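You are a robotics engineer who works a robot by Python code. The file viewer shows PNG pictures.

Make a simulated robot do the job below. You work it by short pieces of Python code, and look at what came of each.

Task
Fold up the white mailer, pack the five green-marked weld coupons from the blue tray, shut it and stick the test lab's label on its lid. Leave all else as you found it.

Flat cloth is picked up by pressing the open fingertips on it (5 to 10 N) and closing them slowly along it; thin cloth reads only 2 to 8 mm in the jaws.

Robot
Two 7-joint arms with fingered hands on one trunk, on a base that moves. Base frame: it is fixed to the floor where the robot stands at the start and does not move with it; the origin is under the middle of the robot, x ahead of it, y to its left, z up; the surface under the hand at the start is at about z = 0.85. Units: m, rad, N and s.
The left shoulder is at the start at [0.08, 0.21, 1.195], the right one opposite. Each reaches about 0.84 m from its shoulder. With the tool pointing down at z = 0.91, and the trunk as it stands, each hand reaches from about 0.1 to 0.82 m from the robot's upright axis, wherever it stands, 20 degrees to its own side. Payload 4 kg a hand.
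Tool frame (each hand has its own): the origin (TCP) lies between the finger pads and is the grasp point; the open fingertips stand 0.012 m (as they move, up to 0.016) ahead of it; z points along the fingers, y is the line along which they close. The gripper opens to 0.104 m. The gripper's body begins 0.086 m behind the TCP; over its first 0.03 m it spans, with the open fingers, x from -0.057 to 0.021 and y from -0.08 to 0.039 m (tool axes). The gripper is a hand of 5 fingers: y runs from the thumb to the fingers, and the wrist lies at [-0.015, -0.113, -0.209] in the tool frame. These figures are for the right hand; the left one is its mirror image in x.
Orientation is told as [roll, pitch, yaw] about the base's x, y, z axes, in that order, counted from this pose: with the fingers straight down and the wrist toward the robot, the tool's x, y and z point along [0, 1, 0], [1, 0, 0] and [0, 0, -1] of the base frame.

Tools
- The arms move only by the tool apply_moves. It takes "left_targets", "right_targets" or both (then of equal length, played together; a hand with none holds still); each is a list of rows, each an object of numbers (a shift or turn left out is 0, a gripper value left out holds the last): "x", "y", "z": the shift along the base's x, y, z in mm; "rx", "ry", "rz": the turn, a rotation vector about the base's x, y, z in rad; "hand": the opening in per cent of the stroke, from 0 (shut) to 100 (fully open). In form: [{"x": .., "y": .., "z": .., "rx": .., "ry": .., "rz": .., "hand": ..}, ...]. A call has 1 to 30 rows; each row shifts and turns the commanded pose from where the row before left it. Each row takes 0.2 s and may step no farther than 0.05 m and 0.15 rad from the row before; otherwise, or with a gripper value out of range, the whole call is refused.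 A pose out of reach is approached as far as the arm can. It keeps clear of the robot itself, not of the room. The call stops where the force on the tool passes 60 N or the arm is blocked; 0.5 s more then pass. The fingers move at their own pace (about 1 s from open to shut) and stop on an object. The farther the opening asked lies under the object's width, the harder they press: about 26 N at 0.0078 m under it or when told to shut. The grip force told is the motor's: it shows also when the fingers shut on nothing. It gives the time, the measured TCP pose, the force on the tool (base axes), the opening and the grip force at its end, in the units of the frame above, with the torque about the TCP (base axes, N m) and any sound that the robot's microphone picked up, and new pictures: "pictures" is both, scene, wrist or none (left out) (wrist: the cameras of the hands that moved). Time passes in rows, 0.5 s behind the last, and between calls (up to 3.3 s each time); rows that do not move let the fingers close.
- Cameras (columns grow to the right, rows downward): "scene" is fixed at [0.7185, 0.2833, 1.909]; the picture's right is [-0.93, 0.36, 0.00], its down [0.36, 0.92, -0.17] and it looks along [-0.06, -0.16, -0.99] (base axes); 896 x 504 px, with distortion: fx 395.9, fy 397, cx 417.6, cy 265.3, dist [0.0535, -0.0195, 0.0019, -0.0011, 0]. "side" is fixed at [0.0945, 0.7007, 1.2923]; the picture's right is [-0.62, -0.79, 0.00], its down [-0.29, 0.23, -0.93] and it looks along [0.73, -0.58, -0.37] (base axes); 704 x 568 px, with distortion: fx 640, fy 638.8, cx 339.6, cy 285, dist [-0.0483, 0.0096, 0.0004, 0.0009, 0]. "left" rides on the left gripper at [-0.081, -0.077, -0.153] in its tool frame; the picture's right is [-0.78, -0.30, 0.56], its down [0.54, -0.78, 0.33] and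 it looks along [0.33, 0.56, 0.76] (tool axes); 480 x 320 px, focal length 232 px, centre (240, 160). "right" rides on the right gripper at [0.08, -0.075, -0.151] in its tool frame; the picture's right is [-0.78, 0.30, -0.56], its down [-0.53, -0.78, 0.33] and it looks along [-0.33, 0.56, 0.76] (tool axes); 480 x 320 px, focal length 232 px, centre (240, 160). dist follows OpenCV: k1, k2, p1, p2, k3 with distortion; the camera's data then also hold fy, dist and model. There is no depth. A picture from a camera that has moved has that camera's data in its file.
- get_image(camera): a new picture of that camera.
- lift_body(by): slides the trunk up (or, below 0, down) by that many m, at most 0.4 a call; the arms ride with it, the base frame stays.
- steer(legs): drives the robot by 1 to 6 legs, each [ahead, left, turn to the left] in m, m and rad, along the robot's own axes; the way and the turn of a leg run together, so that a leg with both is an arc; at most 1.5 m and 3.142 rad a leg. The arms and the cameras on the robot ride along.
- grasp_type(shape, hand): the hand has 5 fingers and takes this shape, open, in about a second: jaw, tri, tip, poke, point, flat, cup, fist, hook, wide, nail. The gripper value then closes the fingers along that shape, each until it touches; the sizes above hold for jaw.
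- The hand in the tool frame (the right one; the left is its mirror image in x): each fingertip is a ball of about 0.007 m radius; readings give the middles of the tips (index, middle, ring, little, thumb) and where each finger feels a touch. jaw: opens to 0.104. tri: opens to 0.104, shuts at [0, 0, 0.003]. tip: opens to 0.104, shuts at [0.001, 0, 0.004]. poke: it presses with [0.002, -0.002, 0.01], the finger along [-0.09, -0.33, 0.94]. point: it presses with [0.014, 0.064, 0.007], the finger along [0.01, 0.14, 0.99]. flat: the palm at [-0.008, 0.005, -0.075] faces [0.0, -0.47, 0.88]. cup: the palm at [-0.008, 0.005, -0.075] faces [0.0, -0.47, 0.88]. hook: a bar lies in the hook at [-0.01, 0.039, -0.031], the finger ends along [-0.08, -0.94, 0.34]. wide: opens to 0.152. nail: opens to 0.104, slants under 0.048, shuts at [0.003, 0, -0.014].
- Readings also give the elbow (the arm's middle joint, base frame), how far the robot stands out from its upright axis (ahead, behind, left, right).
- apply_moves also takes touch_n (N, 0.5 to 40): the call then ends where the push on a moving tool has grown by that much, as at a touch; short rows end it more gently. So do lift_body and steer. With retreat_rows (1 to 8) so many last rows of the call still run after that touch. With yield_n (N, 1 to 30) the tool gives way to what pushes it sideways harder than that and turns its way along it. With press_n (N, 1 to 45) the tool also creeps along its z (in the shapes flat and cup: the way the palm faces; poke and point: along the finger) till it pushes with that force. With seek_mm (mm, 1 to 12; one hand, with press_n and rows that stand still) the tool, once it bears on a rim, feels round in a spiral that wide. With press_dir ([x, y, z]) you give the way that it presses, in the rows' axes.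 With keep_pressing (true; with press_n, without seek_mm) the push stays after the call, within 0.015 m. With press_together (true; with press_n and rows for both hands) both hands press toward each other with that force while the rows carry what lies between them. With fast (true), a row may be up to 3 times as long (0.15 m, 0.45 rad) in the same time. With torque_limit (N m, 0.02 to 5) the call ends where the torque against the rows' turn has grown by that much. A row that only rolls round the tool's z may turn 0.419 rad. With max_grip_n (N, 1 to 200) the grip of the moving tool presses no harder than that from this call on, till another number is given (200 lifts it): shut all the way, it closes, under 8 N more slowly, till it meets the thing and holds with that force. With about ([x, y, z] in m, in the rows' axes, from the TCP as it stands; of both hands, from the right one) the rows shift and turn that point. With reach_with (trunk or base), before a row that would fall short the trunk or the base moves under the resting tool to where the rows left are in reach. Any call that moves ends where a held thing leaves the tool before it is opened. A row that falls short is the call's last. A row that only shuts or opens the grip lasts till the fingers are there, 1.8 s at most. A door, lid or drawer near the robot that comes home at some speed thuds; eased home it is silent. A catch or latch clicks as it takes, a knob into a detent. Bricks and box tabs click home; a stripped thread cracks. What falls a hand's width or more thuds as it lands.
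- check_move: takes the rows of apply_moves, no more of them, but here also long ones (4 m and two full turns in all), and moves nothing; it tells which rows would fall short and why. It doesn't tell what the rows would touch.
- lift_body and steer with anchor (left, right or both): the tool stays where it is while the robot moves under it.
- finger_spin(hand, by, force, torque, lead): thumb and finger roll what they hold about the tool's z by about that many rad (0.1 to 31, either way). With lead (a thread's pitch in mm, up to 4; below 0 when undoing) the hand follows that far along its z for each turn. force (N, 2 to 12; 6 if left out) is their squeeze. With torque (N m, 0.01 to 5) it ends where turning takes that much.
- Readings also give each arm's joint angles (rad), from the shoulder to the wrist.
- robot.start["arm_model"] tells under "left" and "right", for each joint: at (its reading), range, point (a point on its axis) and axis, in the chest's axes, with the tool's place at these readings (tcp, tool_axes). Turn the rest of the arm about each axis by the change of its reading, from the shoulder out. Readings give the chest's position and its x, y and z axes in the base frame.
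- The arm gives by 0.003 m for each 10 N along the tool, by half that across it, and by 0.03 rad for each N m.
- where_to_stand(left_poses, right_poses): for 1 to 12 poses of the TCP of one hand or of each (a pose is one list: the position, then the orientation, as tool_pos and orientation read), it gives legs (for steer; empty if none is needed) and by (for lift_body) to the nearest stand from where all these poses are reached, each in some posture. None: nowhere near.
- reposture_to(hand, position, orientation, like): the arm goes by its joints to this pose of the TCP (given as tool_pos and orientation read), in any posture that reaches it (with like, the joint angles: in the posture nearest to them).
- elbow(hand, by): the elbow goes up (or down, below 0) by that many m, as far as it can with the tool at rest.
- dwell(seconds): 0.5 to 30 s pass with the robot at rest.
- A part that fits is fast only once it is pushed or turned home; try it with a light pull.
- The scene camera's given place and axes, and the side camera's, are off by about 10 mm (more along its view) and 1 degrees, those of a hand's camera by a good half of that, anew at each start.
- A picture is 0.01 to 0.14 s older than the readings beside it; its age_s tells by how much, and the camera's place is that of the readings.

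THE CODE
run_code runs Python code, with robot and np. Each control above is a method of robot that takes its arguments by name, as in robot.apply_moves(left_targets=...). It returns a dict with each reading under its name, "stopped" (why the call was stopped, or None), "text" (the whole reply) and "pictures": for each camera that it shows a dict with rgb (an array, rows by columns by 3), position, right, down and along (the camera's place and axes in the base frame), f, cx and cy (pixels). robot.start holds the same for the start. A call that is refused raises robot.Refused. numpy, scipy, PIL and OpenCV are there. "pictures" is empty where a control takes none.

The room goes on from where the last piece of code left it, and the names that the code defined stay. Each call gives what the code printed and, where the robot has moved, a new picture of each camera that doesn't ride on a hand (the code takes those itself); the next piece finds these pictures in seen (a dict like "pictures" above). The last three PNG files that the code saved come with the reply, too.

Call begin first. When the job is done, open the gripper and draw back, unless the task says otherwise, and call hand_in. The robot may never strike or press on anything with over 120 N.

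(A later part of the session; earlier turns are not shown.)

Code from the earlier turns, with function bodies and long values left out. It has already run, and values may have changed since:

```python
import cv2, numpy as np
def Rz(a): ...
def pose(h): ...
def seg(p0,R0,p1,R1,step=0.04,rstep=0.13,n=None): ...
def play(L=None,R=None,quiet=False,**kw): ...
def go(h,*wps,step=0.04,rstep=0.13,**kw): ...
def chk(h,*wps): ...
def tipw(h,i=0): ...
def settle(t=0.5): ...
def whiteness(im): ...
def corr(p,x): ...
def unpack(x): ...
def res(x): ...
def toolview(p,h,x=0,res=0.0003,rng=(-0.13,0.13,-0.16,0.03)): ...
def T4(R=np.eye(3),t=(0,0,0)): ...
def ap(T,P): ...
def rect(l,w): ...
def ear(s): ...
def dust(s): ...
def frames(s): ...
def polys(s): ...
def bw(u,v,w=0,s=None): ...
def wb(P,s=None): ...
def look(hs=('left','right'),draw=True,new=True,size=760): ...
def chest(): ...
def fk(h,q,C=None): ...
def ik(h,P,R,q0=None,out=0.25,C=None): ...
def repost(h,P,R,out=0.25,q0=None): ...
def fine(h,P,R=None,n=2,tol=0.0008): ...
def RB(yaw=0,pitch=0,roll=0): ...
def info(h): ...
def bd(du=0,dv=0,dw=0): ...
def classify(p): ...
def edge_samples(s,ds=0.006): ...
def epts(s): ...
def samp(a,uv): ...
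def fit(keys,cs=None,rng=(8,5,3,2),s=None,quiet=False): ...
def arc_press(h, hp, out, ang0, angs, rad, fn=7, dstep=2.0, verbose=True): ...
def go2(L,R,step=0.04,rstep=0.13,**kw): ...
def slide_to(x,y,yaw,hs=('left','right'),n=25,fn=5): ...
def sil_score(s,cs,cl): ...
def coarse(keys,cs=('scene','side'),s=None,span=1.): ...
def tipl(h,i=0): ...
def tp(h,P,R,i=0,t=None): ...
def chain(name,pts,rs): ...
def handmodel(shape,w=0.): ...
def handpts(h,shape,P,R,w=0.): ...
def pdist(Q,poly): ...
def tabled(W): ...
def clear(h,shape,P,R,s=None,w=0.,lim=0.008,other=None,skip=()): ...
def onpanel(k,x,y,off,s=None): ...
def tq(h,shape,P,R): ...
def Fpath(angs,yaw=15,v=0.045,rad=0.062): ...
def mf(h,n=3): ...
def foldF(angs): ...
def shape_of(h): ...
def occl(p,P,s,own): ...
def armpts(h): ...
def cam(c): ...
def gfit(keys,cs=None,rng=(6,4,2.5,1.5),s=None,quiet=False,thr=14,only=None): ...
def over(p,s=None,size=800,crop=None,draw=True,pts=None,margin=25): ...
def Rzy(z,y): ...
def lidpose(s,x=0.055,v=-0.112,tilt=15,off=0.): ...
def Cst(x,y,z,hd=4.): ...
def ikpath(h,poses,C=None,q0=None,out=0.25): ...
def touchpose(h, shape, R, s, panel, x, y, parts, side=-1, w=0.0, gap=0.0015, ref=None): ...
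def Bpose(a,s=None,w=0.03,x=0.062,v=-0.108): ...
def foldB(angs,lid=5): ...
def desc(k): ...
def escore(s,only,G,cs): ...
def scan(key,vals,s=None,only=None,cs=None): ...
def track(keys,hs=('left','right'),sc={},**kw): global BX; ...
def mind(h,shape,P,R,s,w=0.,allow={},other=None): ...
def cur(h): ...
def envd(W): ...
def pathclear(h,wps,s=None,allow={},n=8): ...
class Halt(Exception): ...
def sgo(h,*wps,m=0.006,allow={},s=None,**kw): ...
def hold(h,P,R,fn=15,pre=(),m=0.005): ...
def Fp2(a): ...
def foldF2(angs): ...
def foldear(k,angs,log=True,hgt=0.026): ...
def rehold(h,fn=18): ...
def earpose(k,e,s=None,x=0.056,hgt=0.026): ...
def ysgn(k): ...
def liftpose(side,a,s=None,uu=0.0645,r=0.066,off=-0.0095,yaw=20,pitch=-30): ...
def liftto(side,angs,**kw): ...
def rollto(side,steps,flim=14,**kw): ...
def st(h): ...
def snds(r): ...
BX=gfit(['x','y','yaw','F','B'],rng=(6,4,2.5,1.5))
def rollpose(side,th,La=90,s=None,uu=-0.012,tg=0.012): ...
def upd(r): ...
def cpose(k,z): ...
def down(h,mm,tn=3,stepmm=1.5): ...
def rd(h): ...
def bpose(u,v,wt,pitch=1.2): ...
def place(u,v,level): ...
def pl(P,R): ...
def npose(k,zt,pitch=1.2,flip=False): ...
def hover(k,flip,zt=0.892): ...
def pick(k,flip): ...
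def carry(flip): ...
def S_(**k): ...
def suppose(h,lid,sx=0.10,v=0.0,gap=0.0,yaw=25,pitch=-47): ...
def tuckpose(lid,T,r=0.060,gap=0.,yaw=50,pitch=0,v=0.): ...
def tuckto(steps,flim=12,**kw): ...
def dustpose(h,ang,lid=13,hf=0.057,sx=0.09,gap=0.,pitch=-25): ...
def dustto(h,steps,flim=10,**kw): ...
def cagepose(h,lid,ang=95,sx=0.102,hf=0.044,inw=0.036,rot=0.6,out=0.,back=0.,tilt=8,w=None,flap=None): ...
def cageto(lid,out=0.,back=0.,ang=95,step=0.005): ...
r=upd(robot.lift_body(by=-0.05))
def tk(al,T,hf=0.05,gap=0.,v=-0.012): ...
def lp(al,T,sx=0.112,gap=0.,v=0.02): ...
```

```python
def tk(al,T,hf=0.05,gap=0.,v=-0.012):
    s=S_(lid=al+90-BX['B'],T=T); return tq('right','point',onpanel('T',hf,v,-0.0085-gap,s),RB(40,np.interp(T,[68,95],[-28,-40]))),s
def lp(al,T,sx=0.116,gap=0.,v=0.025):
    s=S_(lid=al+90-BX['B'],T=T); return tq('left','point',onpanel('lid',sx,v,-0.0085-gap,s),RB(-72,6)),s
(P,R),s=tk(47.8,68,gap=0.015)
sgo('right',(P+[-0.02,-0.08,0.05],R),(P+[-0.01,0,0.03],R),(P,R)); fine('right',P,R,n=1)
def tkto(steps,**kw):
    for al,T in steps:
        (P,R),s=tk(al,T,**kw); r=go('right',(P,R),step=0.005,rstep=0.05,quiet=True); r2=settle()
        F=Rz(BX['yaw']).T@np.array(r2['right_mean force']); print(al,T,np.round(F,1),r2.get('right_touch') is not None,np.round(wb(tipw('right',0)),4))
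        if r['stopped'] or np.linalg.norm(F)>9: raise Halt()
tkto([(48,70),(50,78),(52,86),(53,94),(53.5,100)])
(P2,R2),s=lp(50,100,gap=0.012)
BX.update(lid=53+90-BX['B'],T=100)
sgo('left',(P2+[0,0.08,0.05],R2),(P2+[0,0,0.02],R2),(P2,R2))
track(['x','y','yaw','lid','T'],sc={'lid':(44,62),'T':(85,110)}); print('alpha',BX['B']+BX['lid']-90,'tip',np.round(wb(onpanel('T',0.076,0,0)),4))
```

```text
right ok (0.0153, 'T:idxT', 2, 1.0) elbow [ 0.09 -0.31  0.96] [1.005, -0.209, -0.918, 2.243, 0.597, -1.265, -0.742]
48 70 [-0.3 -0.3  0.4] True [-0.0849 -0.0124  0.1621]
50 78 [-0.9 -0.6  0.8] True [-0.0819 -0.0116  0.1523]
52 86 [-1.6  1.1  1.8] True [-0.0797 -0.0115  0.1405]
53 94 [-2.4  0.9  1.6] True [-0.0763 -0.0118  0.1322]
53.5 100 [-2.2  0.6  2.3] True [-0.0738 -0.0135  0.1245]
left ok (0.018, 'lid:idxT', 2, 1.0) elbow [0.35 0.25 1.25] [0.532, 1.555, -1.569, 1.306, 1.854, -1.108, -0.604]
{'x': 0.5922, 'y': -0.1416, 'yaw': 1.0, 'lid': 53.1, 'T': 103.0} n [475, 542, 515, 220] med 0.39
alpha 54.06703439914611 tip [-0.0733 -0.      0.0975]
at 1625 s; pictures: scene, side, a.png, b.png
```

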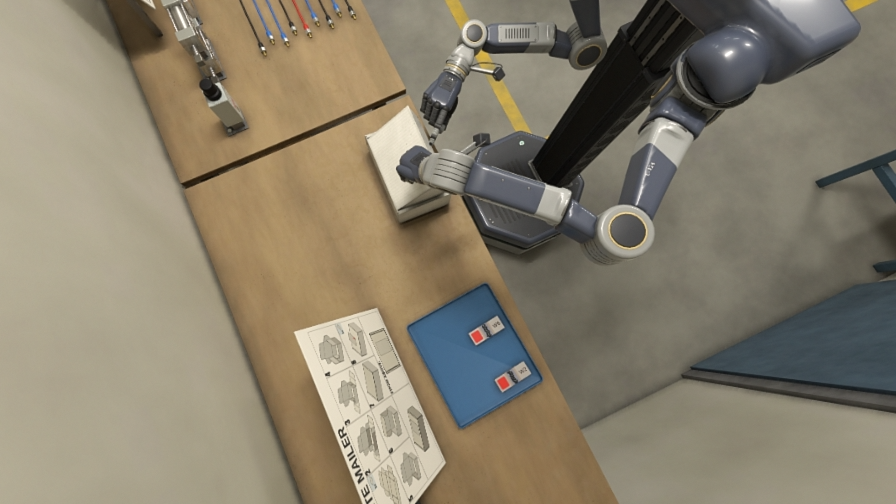

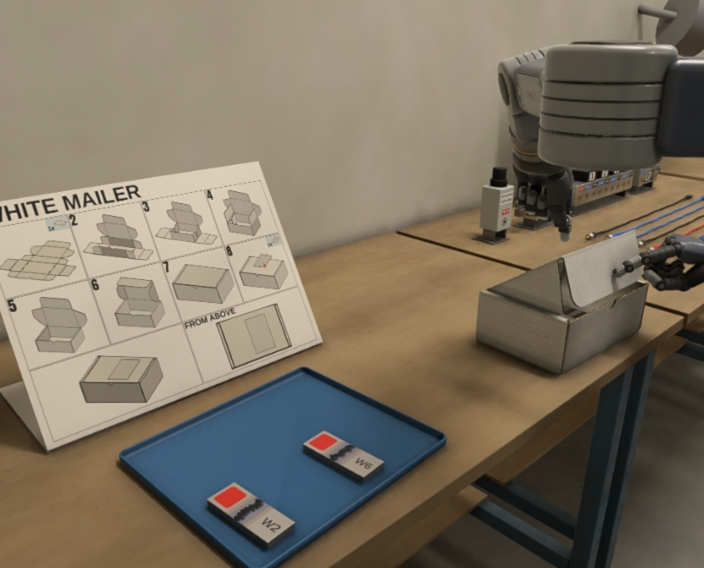

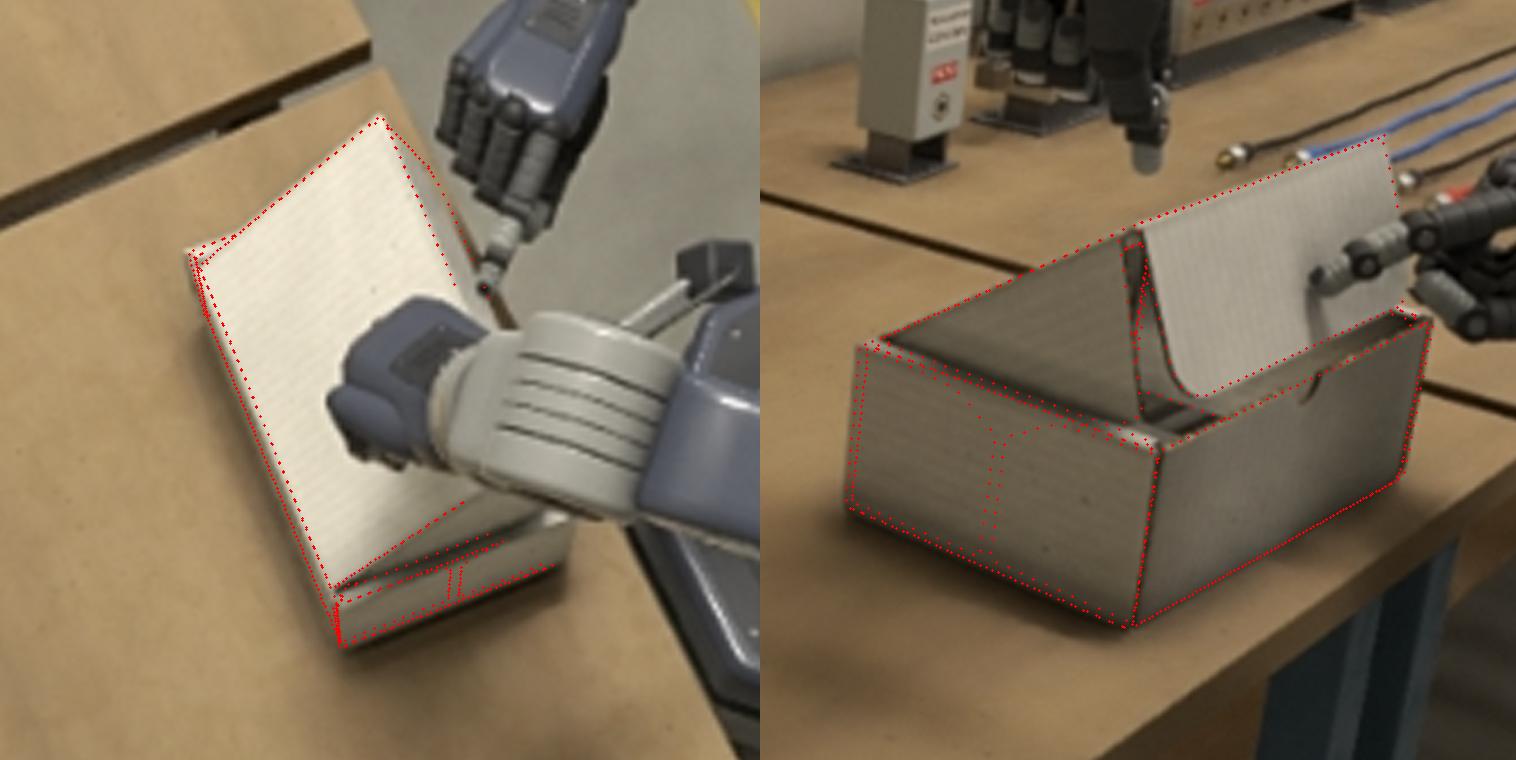

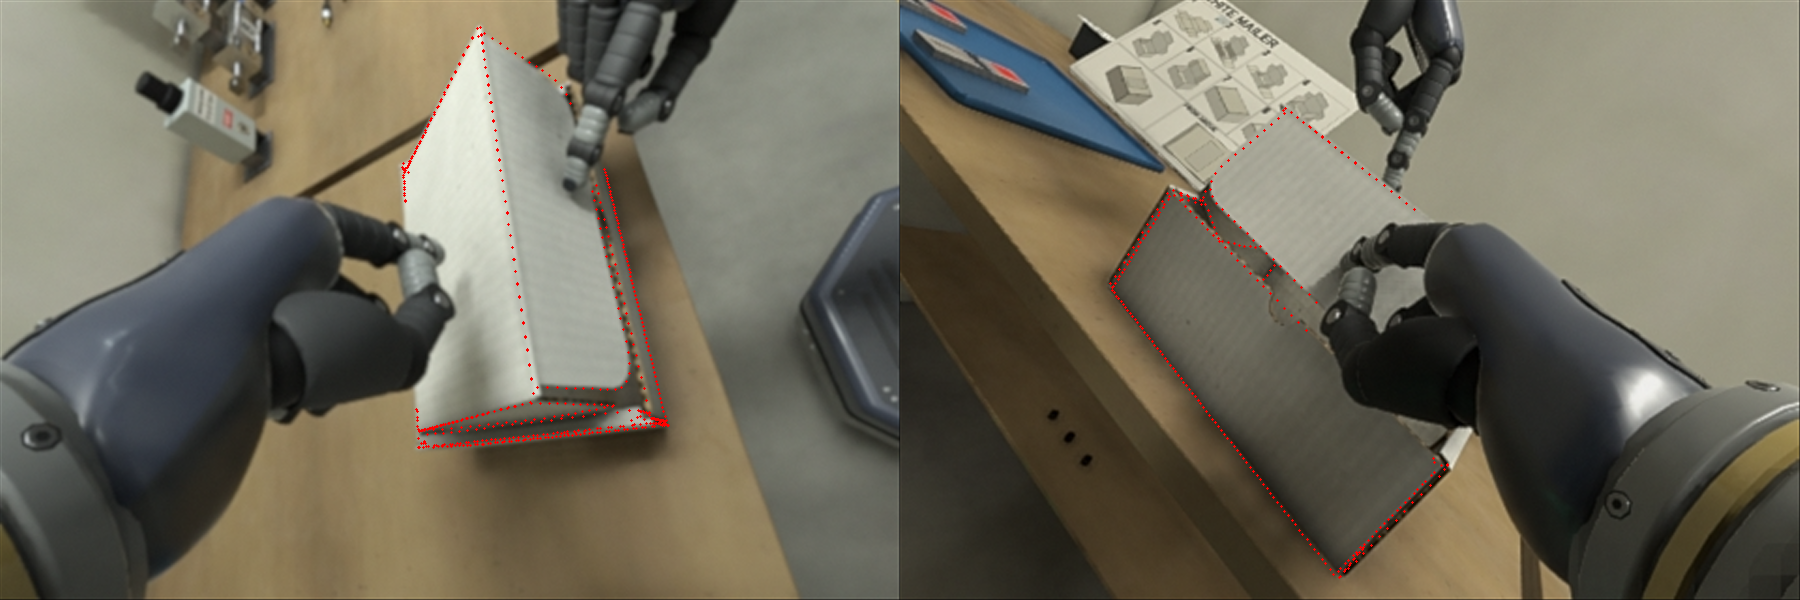

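```python
BX.update(x=0.5928,y=-0.1414,yaw=1.2)
def both(steps):
    for al,T in steps:
        tg={'right':tk(al,T)[0],'left':lp(al,T)[0]}
        n=max(len(seg(*pose(h),*tg[h],0.003,0.04)) for h in tg)
        rows={h:[{k:float(v) for k,v in q.items()} for q in seg(*pose(h),*tg[h],n=n)] for h in tg}
        r=play(L=rows['left'],R=rows['right'],quiet=True); r2=settle(); Q=Rz(BX['yaw']).T
        Fr=Q@np.array(r2['right_mean force']); Fl=Q@np.array(r2['left_mean force'])
        print(al,T,'R',np.round(Fr,1),r2.get('right_touch') is not None,np.round(wb(tipw('right',0)),4),'L',np.round(Fl,1),r2.get('left_touch') is not None,np.round(wb(tipw('left',0)),4))
        if r['stopped'] or max(np.linalg.norm(Fr),np.linalg.norm(Fl))>8: raise Halt()
both([(54.5,104),(56.5,105.5)])
track(['lid','T'],sc={'lid':(50,62),'T':(98,114)}); print('alpha',BX['B']+BX['lid']-90,'tip',np.round(wb(onpanel('T',0.076,0,0)),4))
look(new=False,draw=False)
```

```text
54.5 104 R [-2.2 -1.2  0.6] True [-0.0713 -0.0109  0.1252] L [0.4 0.  0.9] False [-0.0149  0.027   0.157 ]
56.5 105.5 R [-2.8  1.   1.3] True [-0.0717 -0.011   0.1188] L [0.1 0.2 0.8] False [-0.0171  0.0249  0.1542]
{'lid': 54.4, 'T': 104.8} n [516, 527, 503, 223] med 0.4
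alpha 55.38153228877482 tip [-0.0714 -0.      0.0933]
at 1629 s; pictures: scene, side, a.png, b.png
```

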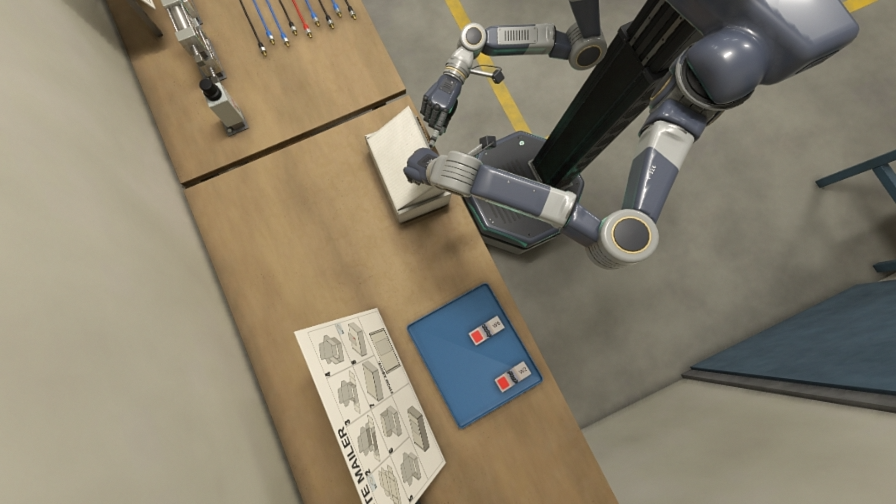

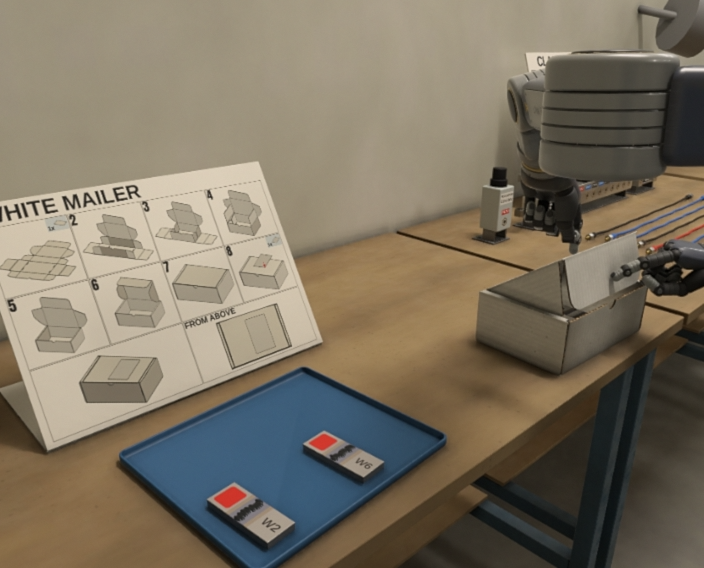

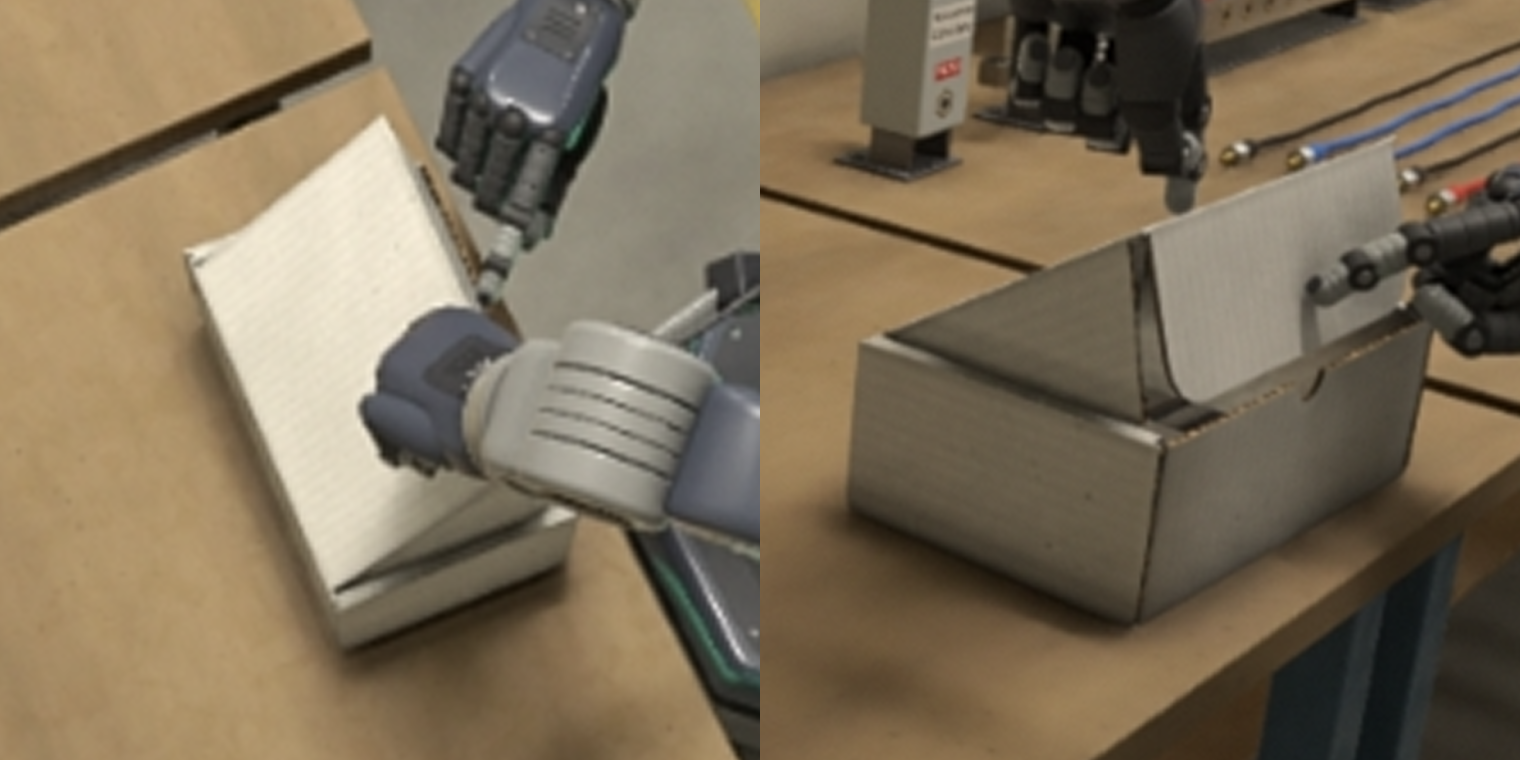

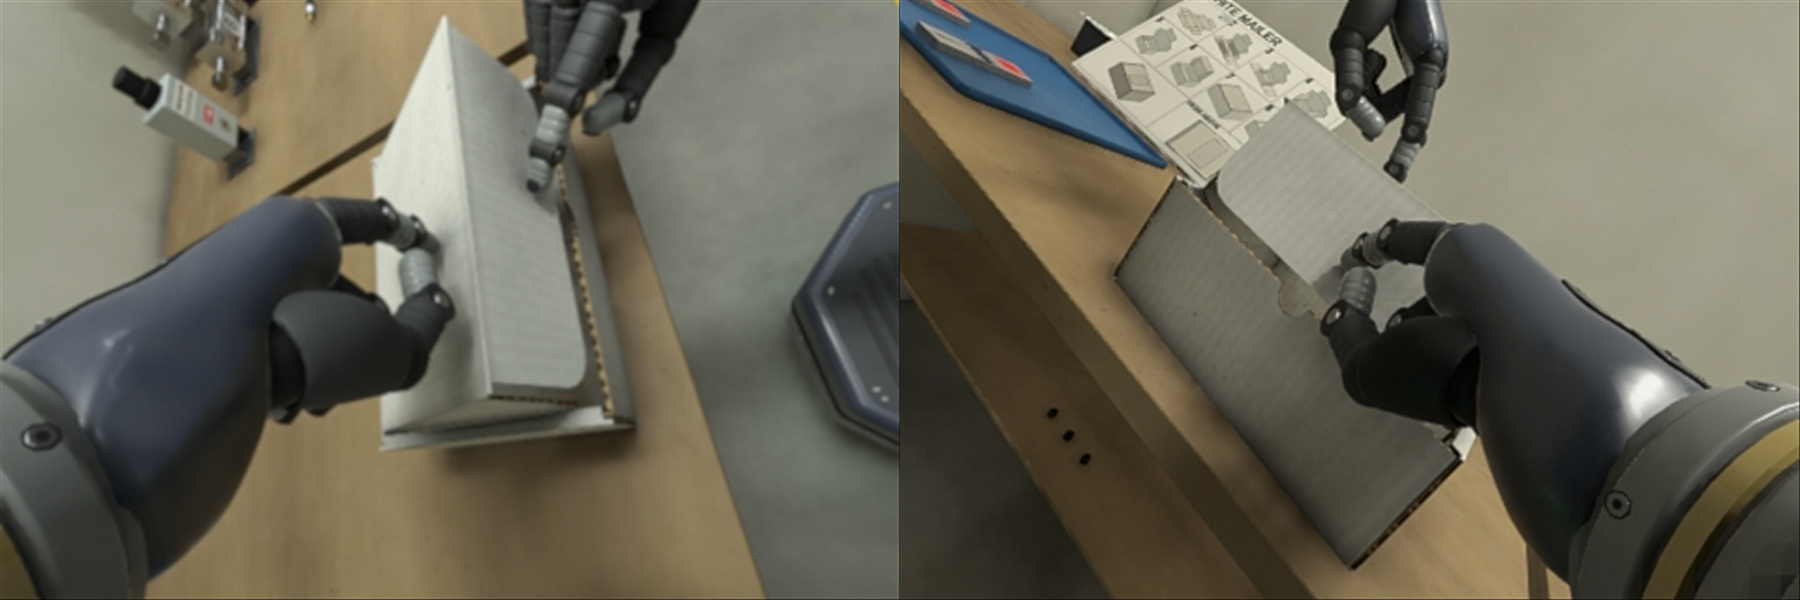

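```python
both([(57,108.5),(59,108),(61,107.5),(63,106.5),(65,105.5)])
track(['lid','T'],sc={'lid':(55,68),'T':(98,114)}); print('alpha',BX['B']+BX['lid']-90,'tip',np.round(wb(onpanel('T',0.076,0,0)),4))
look(new=False,draw=False)
```

```text
57 108.5 R [-2.5 -0.2  0.8] True [-0.0691 -0.0144  0.1114] L [ 0.3 -0.3  0.6] True [-0.0197  0.0244  0.153 ]
59 108 R [-2.1 -0.5 -0.3] True [-0.0696 -0.0122  0.1092] L [ 1.2 -0.3  2.7] True [-0.0226  0.0248  0.1493]
61 107.5 R [-2.  -0.6 -0.3] True [-0.0707 -0.0126  0.1065] L [ 1.6 -0.9  2.2] True [-0.0247  0.0267  0.1465]
63 106.5 R [-1.8  0.8  0.8] True [-0.0721 -0.0132  0.0999] L [-0.5  0.2 -0. ] False [-0.0267  0.0237  0.142 ]
65 105.5 R [-1.6 -0.1  0.6] True [-0.075  -0.0109  0.0961] L [ 0.8 -0.3  0.6] True [-0.0271  0.028   0.1411]
{'lid': 62.6, 'T': 105.2} n [504, 566, 513, 198] med 0.49
alpha 63.62855376427569 tip [-0.0709 -0.      0.0724]
at 1637 s; pictures: scene, side, a.png, b.png
```

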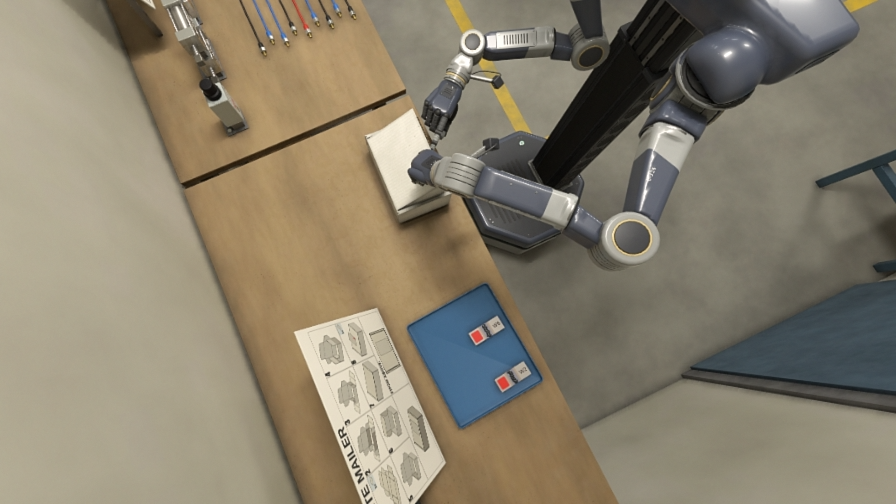

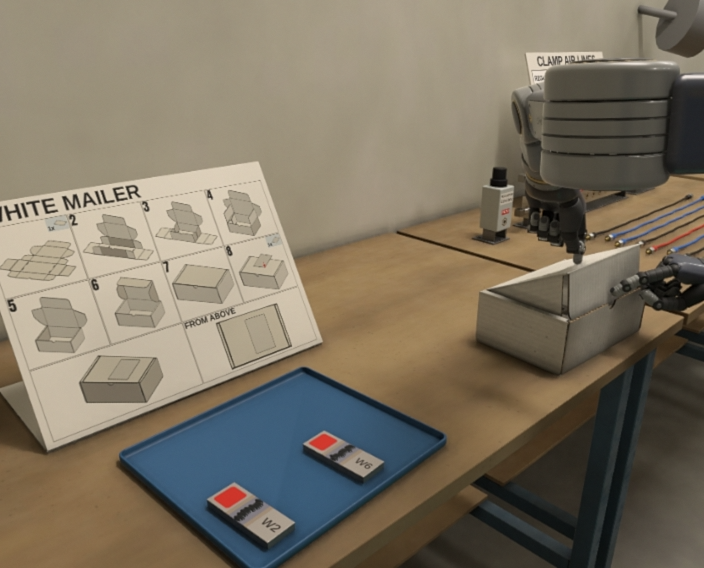

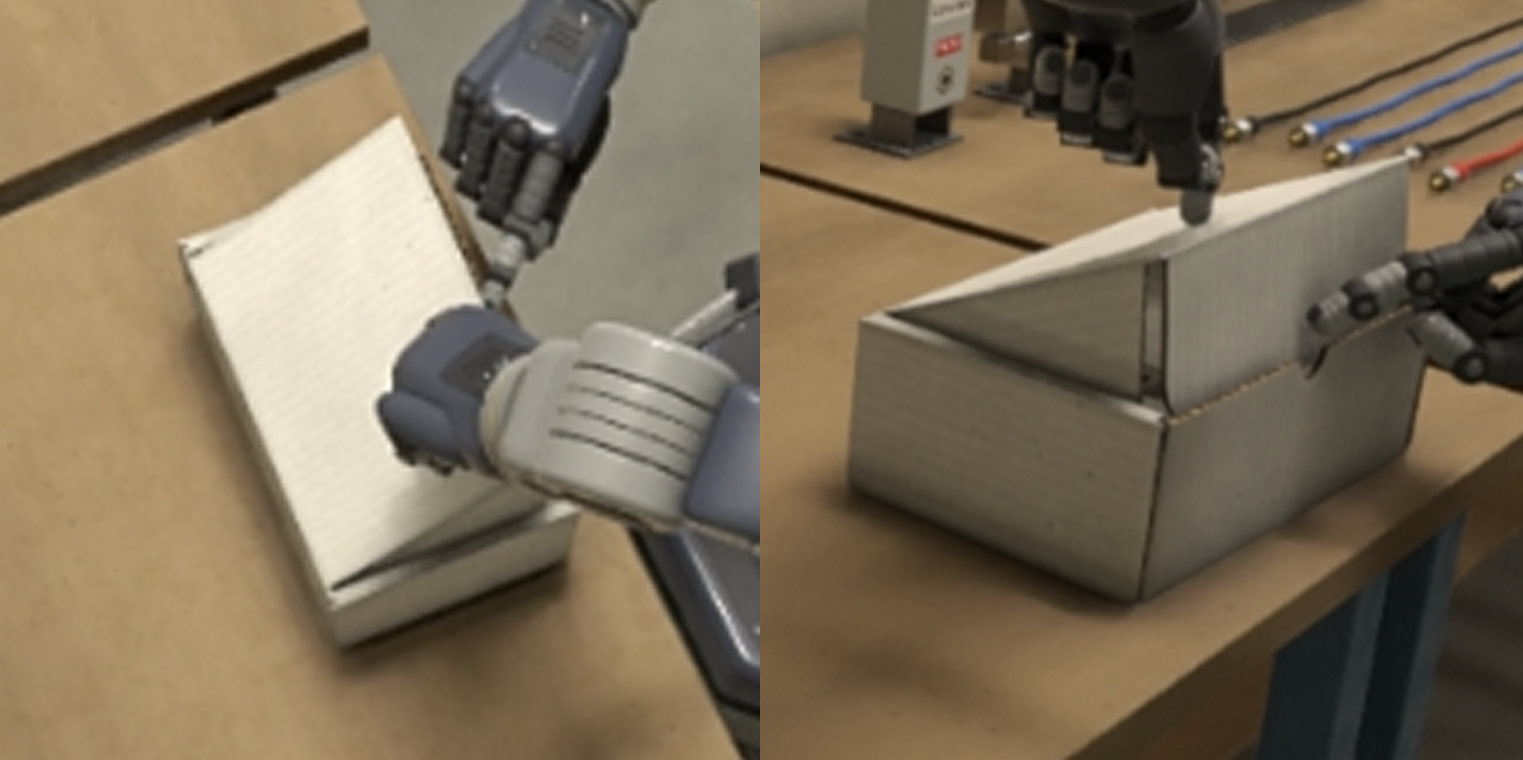

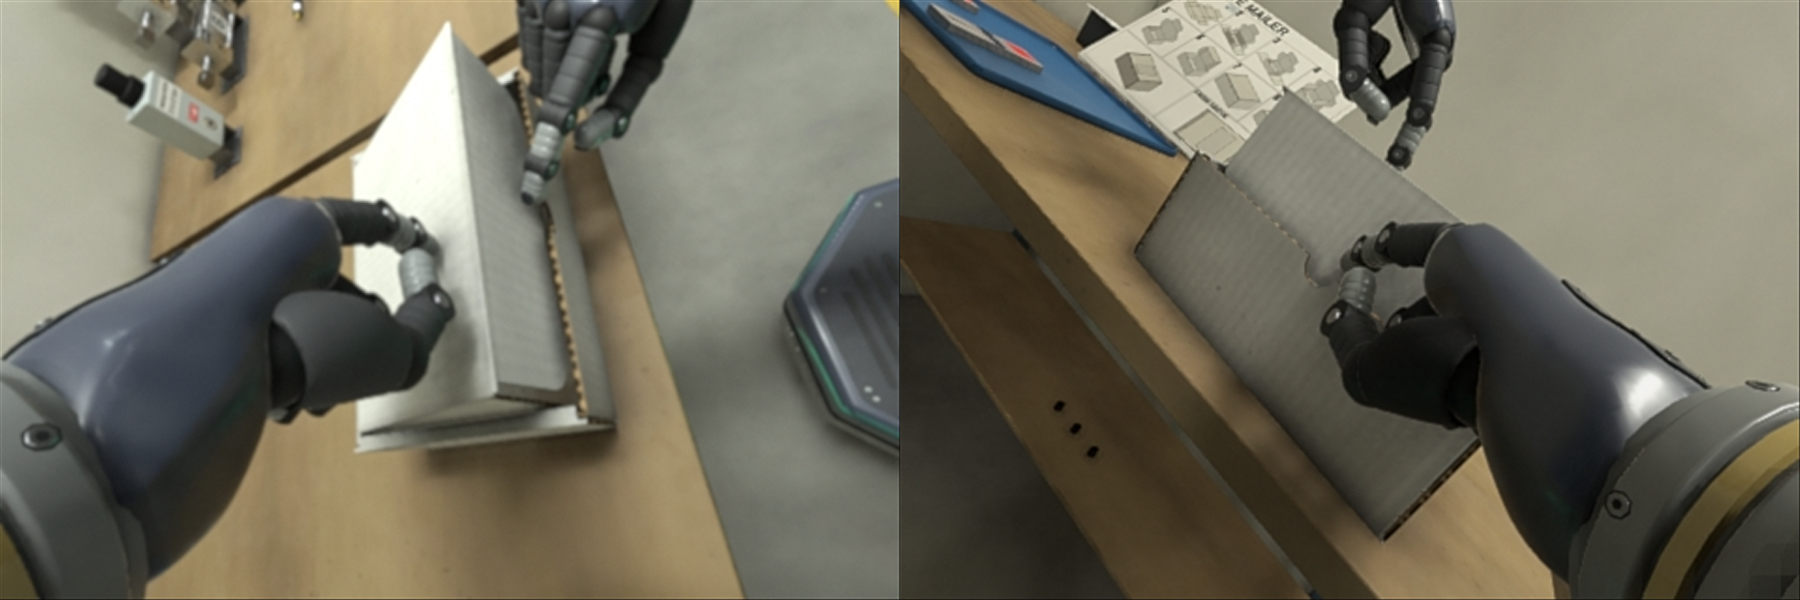

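```python
def lidto(als,flim=14,**kw):
    for al in als:
        (P,R),s=lp(al,95,**kw); r=go('left',(P,R),step=0.003,quiet=True); r2=settle()
        F=Rz(BX['yaw']).T@np.array(r2['left_mean force']); print(al,np.round(F,1),r2.get('left_touch') is not None,np.round(wb(tipw('left',0)),4))
        if r['stopped'] or np.linalg.norm(F)>flim: print('limit'); break
lidto([66.5])
p,R=pose('right'); go('right',(p+Rz(BX['yaw'])@np.array([-0.02,0,0.002]),None),(p+Rz(BX['yaw'])@np.array([-0.03,-0.08,0.02]),None),step=0.01,quiet=True)
lidto([70,74,78,82,85,88,90])
track(['x','y','yaw','lid'],sc={'lid':(80,94)},T=91); print('alpha',BX['B']+BX['lid']-90)
look(new=False,draw=False)
```

```text
66.5 [1.  1.1 2. ] True [-0.0304  0.0249  0.14  ]
70 [ 0.7 -0.3  1.7] True [-0.0331  0.0259  0.1302]
74 [ 0.9 -0.2  1.5] True [-0.0377  0.0272  0.1234]
78 [-0.2 -0.1  1.1] True [-0.0372  0.0263  0.1145]
82 [0.6 0.7 1. ] True [-0.0387  0.0229  0.1092]
85 [ 0.3 -0.6  2. ] True [-0.0441  0.0275  0.1023]
88 [-0.3  0.3  0.4] True [-0.0422  0.0262  0.095 ]
90 [-0.1  0.3  1.6] True [-0.0436  0.0229  0.0905]
{'x': 0.5918, 'y': -0.1402, 'yaw': 1.1, 'lid': 88.5} n [570, 527, 563, 354] med 0.4
alpha 89.4849494748652
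at 1653 s; pictures: scene, side, a.png, b.png
```

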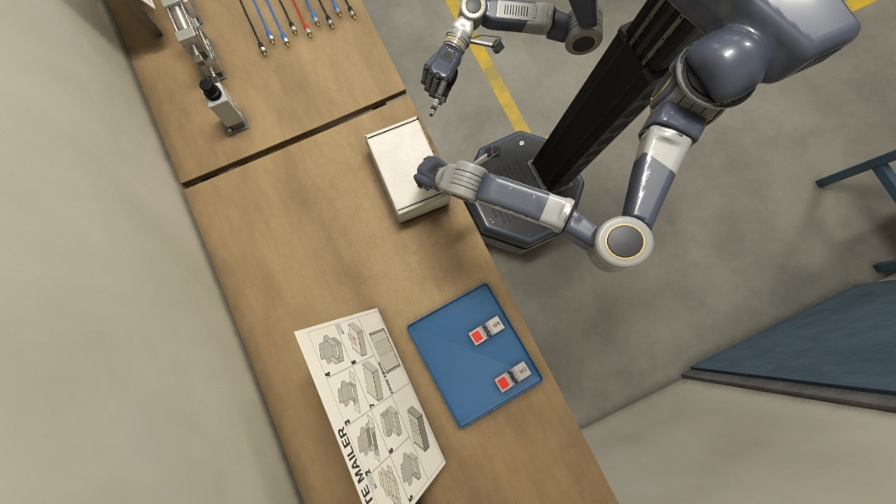

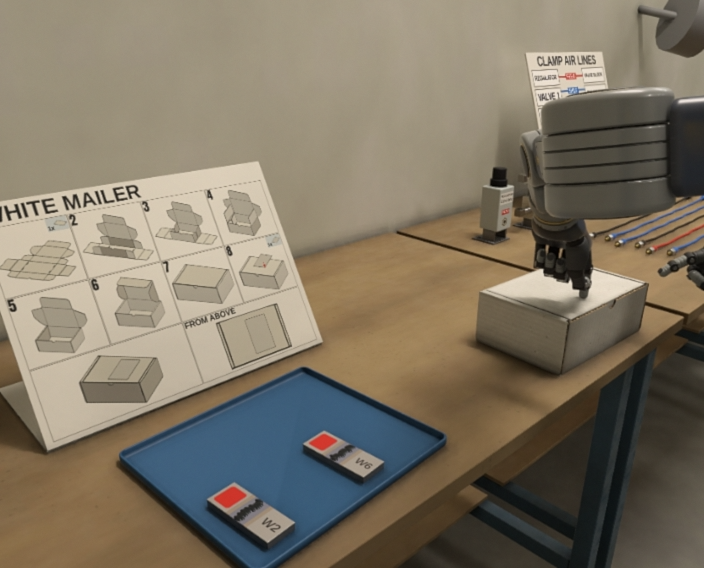

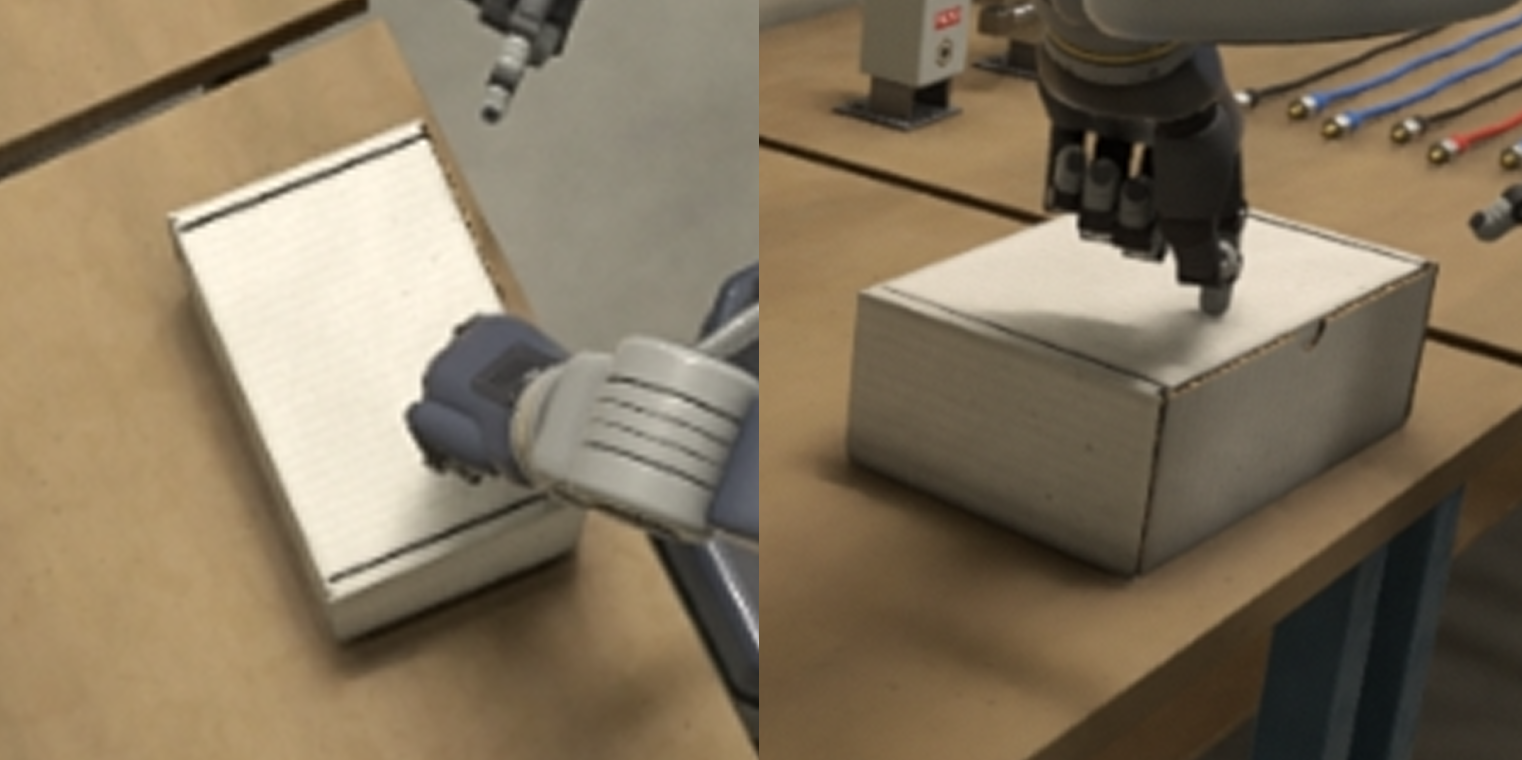

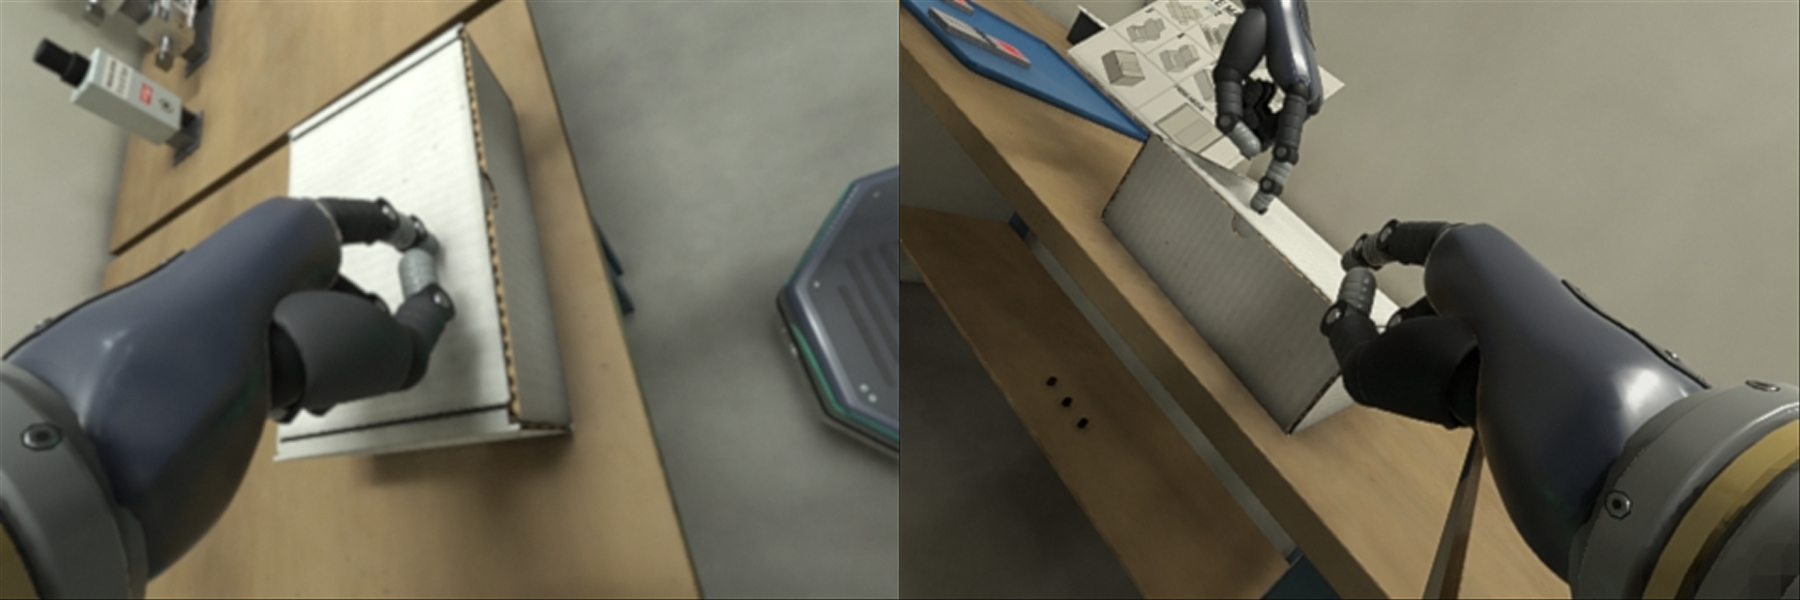

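```python
r=upd(robot.apply_moves(left_targets=[{'z':-0.7}]*10,touch_n=6)); print(r['stopped']); rd('left'); print(np.round(wb(tipw('left',0)),4))
r=upd(robot.apply_moves(left_targets=[{'z':0.}]*8,press_n=7,press_dir=[0,0,-1])); rd('left'); print(np.round(wb(tipw('left',0)),4))
for i in range(3):
    upd(robot.apply_moves(left_targets=[{'z':1.5}]*2)); rd('left')
p,R=pose('left'); go('left',(p+[-0.02,0.08,0.05],None),quiet=True)
settle(3)
track(['x','y','yaw','lid'],sc={'lid':(80,94)},T=90); print('alpha',BX['B']+BX['lid']-90)
look(new=False,draw=False)
```

```text
None
  p [ 0.5419 -0.0536  0.9427] F [-0.58, 1.27, 5.81] T [-0.38, -0.07, 0.0] w 0.0000 g 0.0 [[-0.0105, 0.0674, 0.0048], None, None, None, None] tips z [0.936, 1.0016, 0.9668]
[-0.0423  0.0229  0.086 ]
  p [ 0.5418 -0.0537  0.9426] F [-1.13, 2.51, 7.64] T [-0.41, -0.07, -0.07] w 0.0000 g 0.0 [[-0.0116, 0.0682, 0.0061], None, None, None, None] tips z [0.9378, 1.0015, 0.9668]
[-0.0417  0.0245  0.0878]
  p [ 0.5407 -0.0542  0.9435] F [0.32, 0.1, 2.37] T [-0.2, -0.03, 0.0] w 0.0002 g 0.0 [[-0.0125, 0.067, 0.0049], None, None, None, None] tips z [0.9372, 1.0024, 0.9674]
  p [ 0.5409 -0.0549  0.9447] F [0.17, -0.07, 0.2] T [0.0, 0.02, 0.02] w 0.0002 g 0.1 None tips z [0.9383, 1.0036, 0.9684]
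  p [ 0.5411 -0.0535  0.9485] F [-0.38, -0.47, -0.2] T [0.0, -0.03, 0.0] w 0.0002 g 0.1 None tips z [0.9421, 1.0074, 0.9722]
{'x': 0.5923, 'y': -0.139, 'yaw': 1.1, 'lid': 90.0} n [597, 602, 434, 364] med 0.45
alpha 90.98950895370388
at 1666 s; pictures: scene, side, a.png, b.png
```

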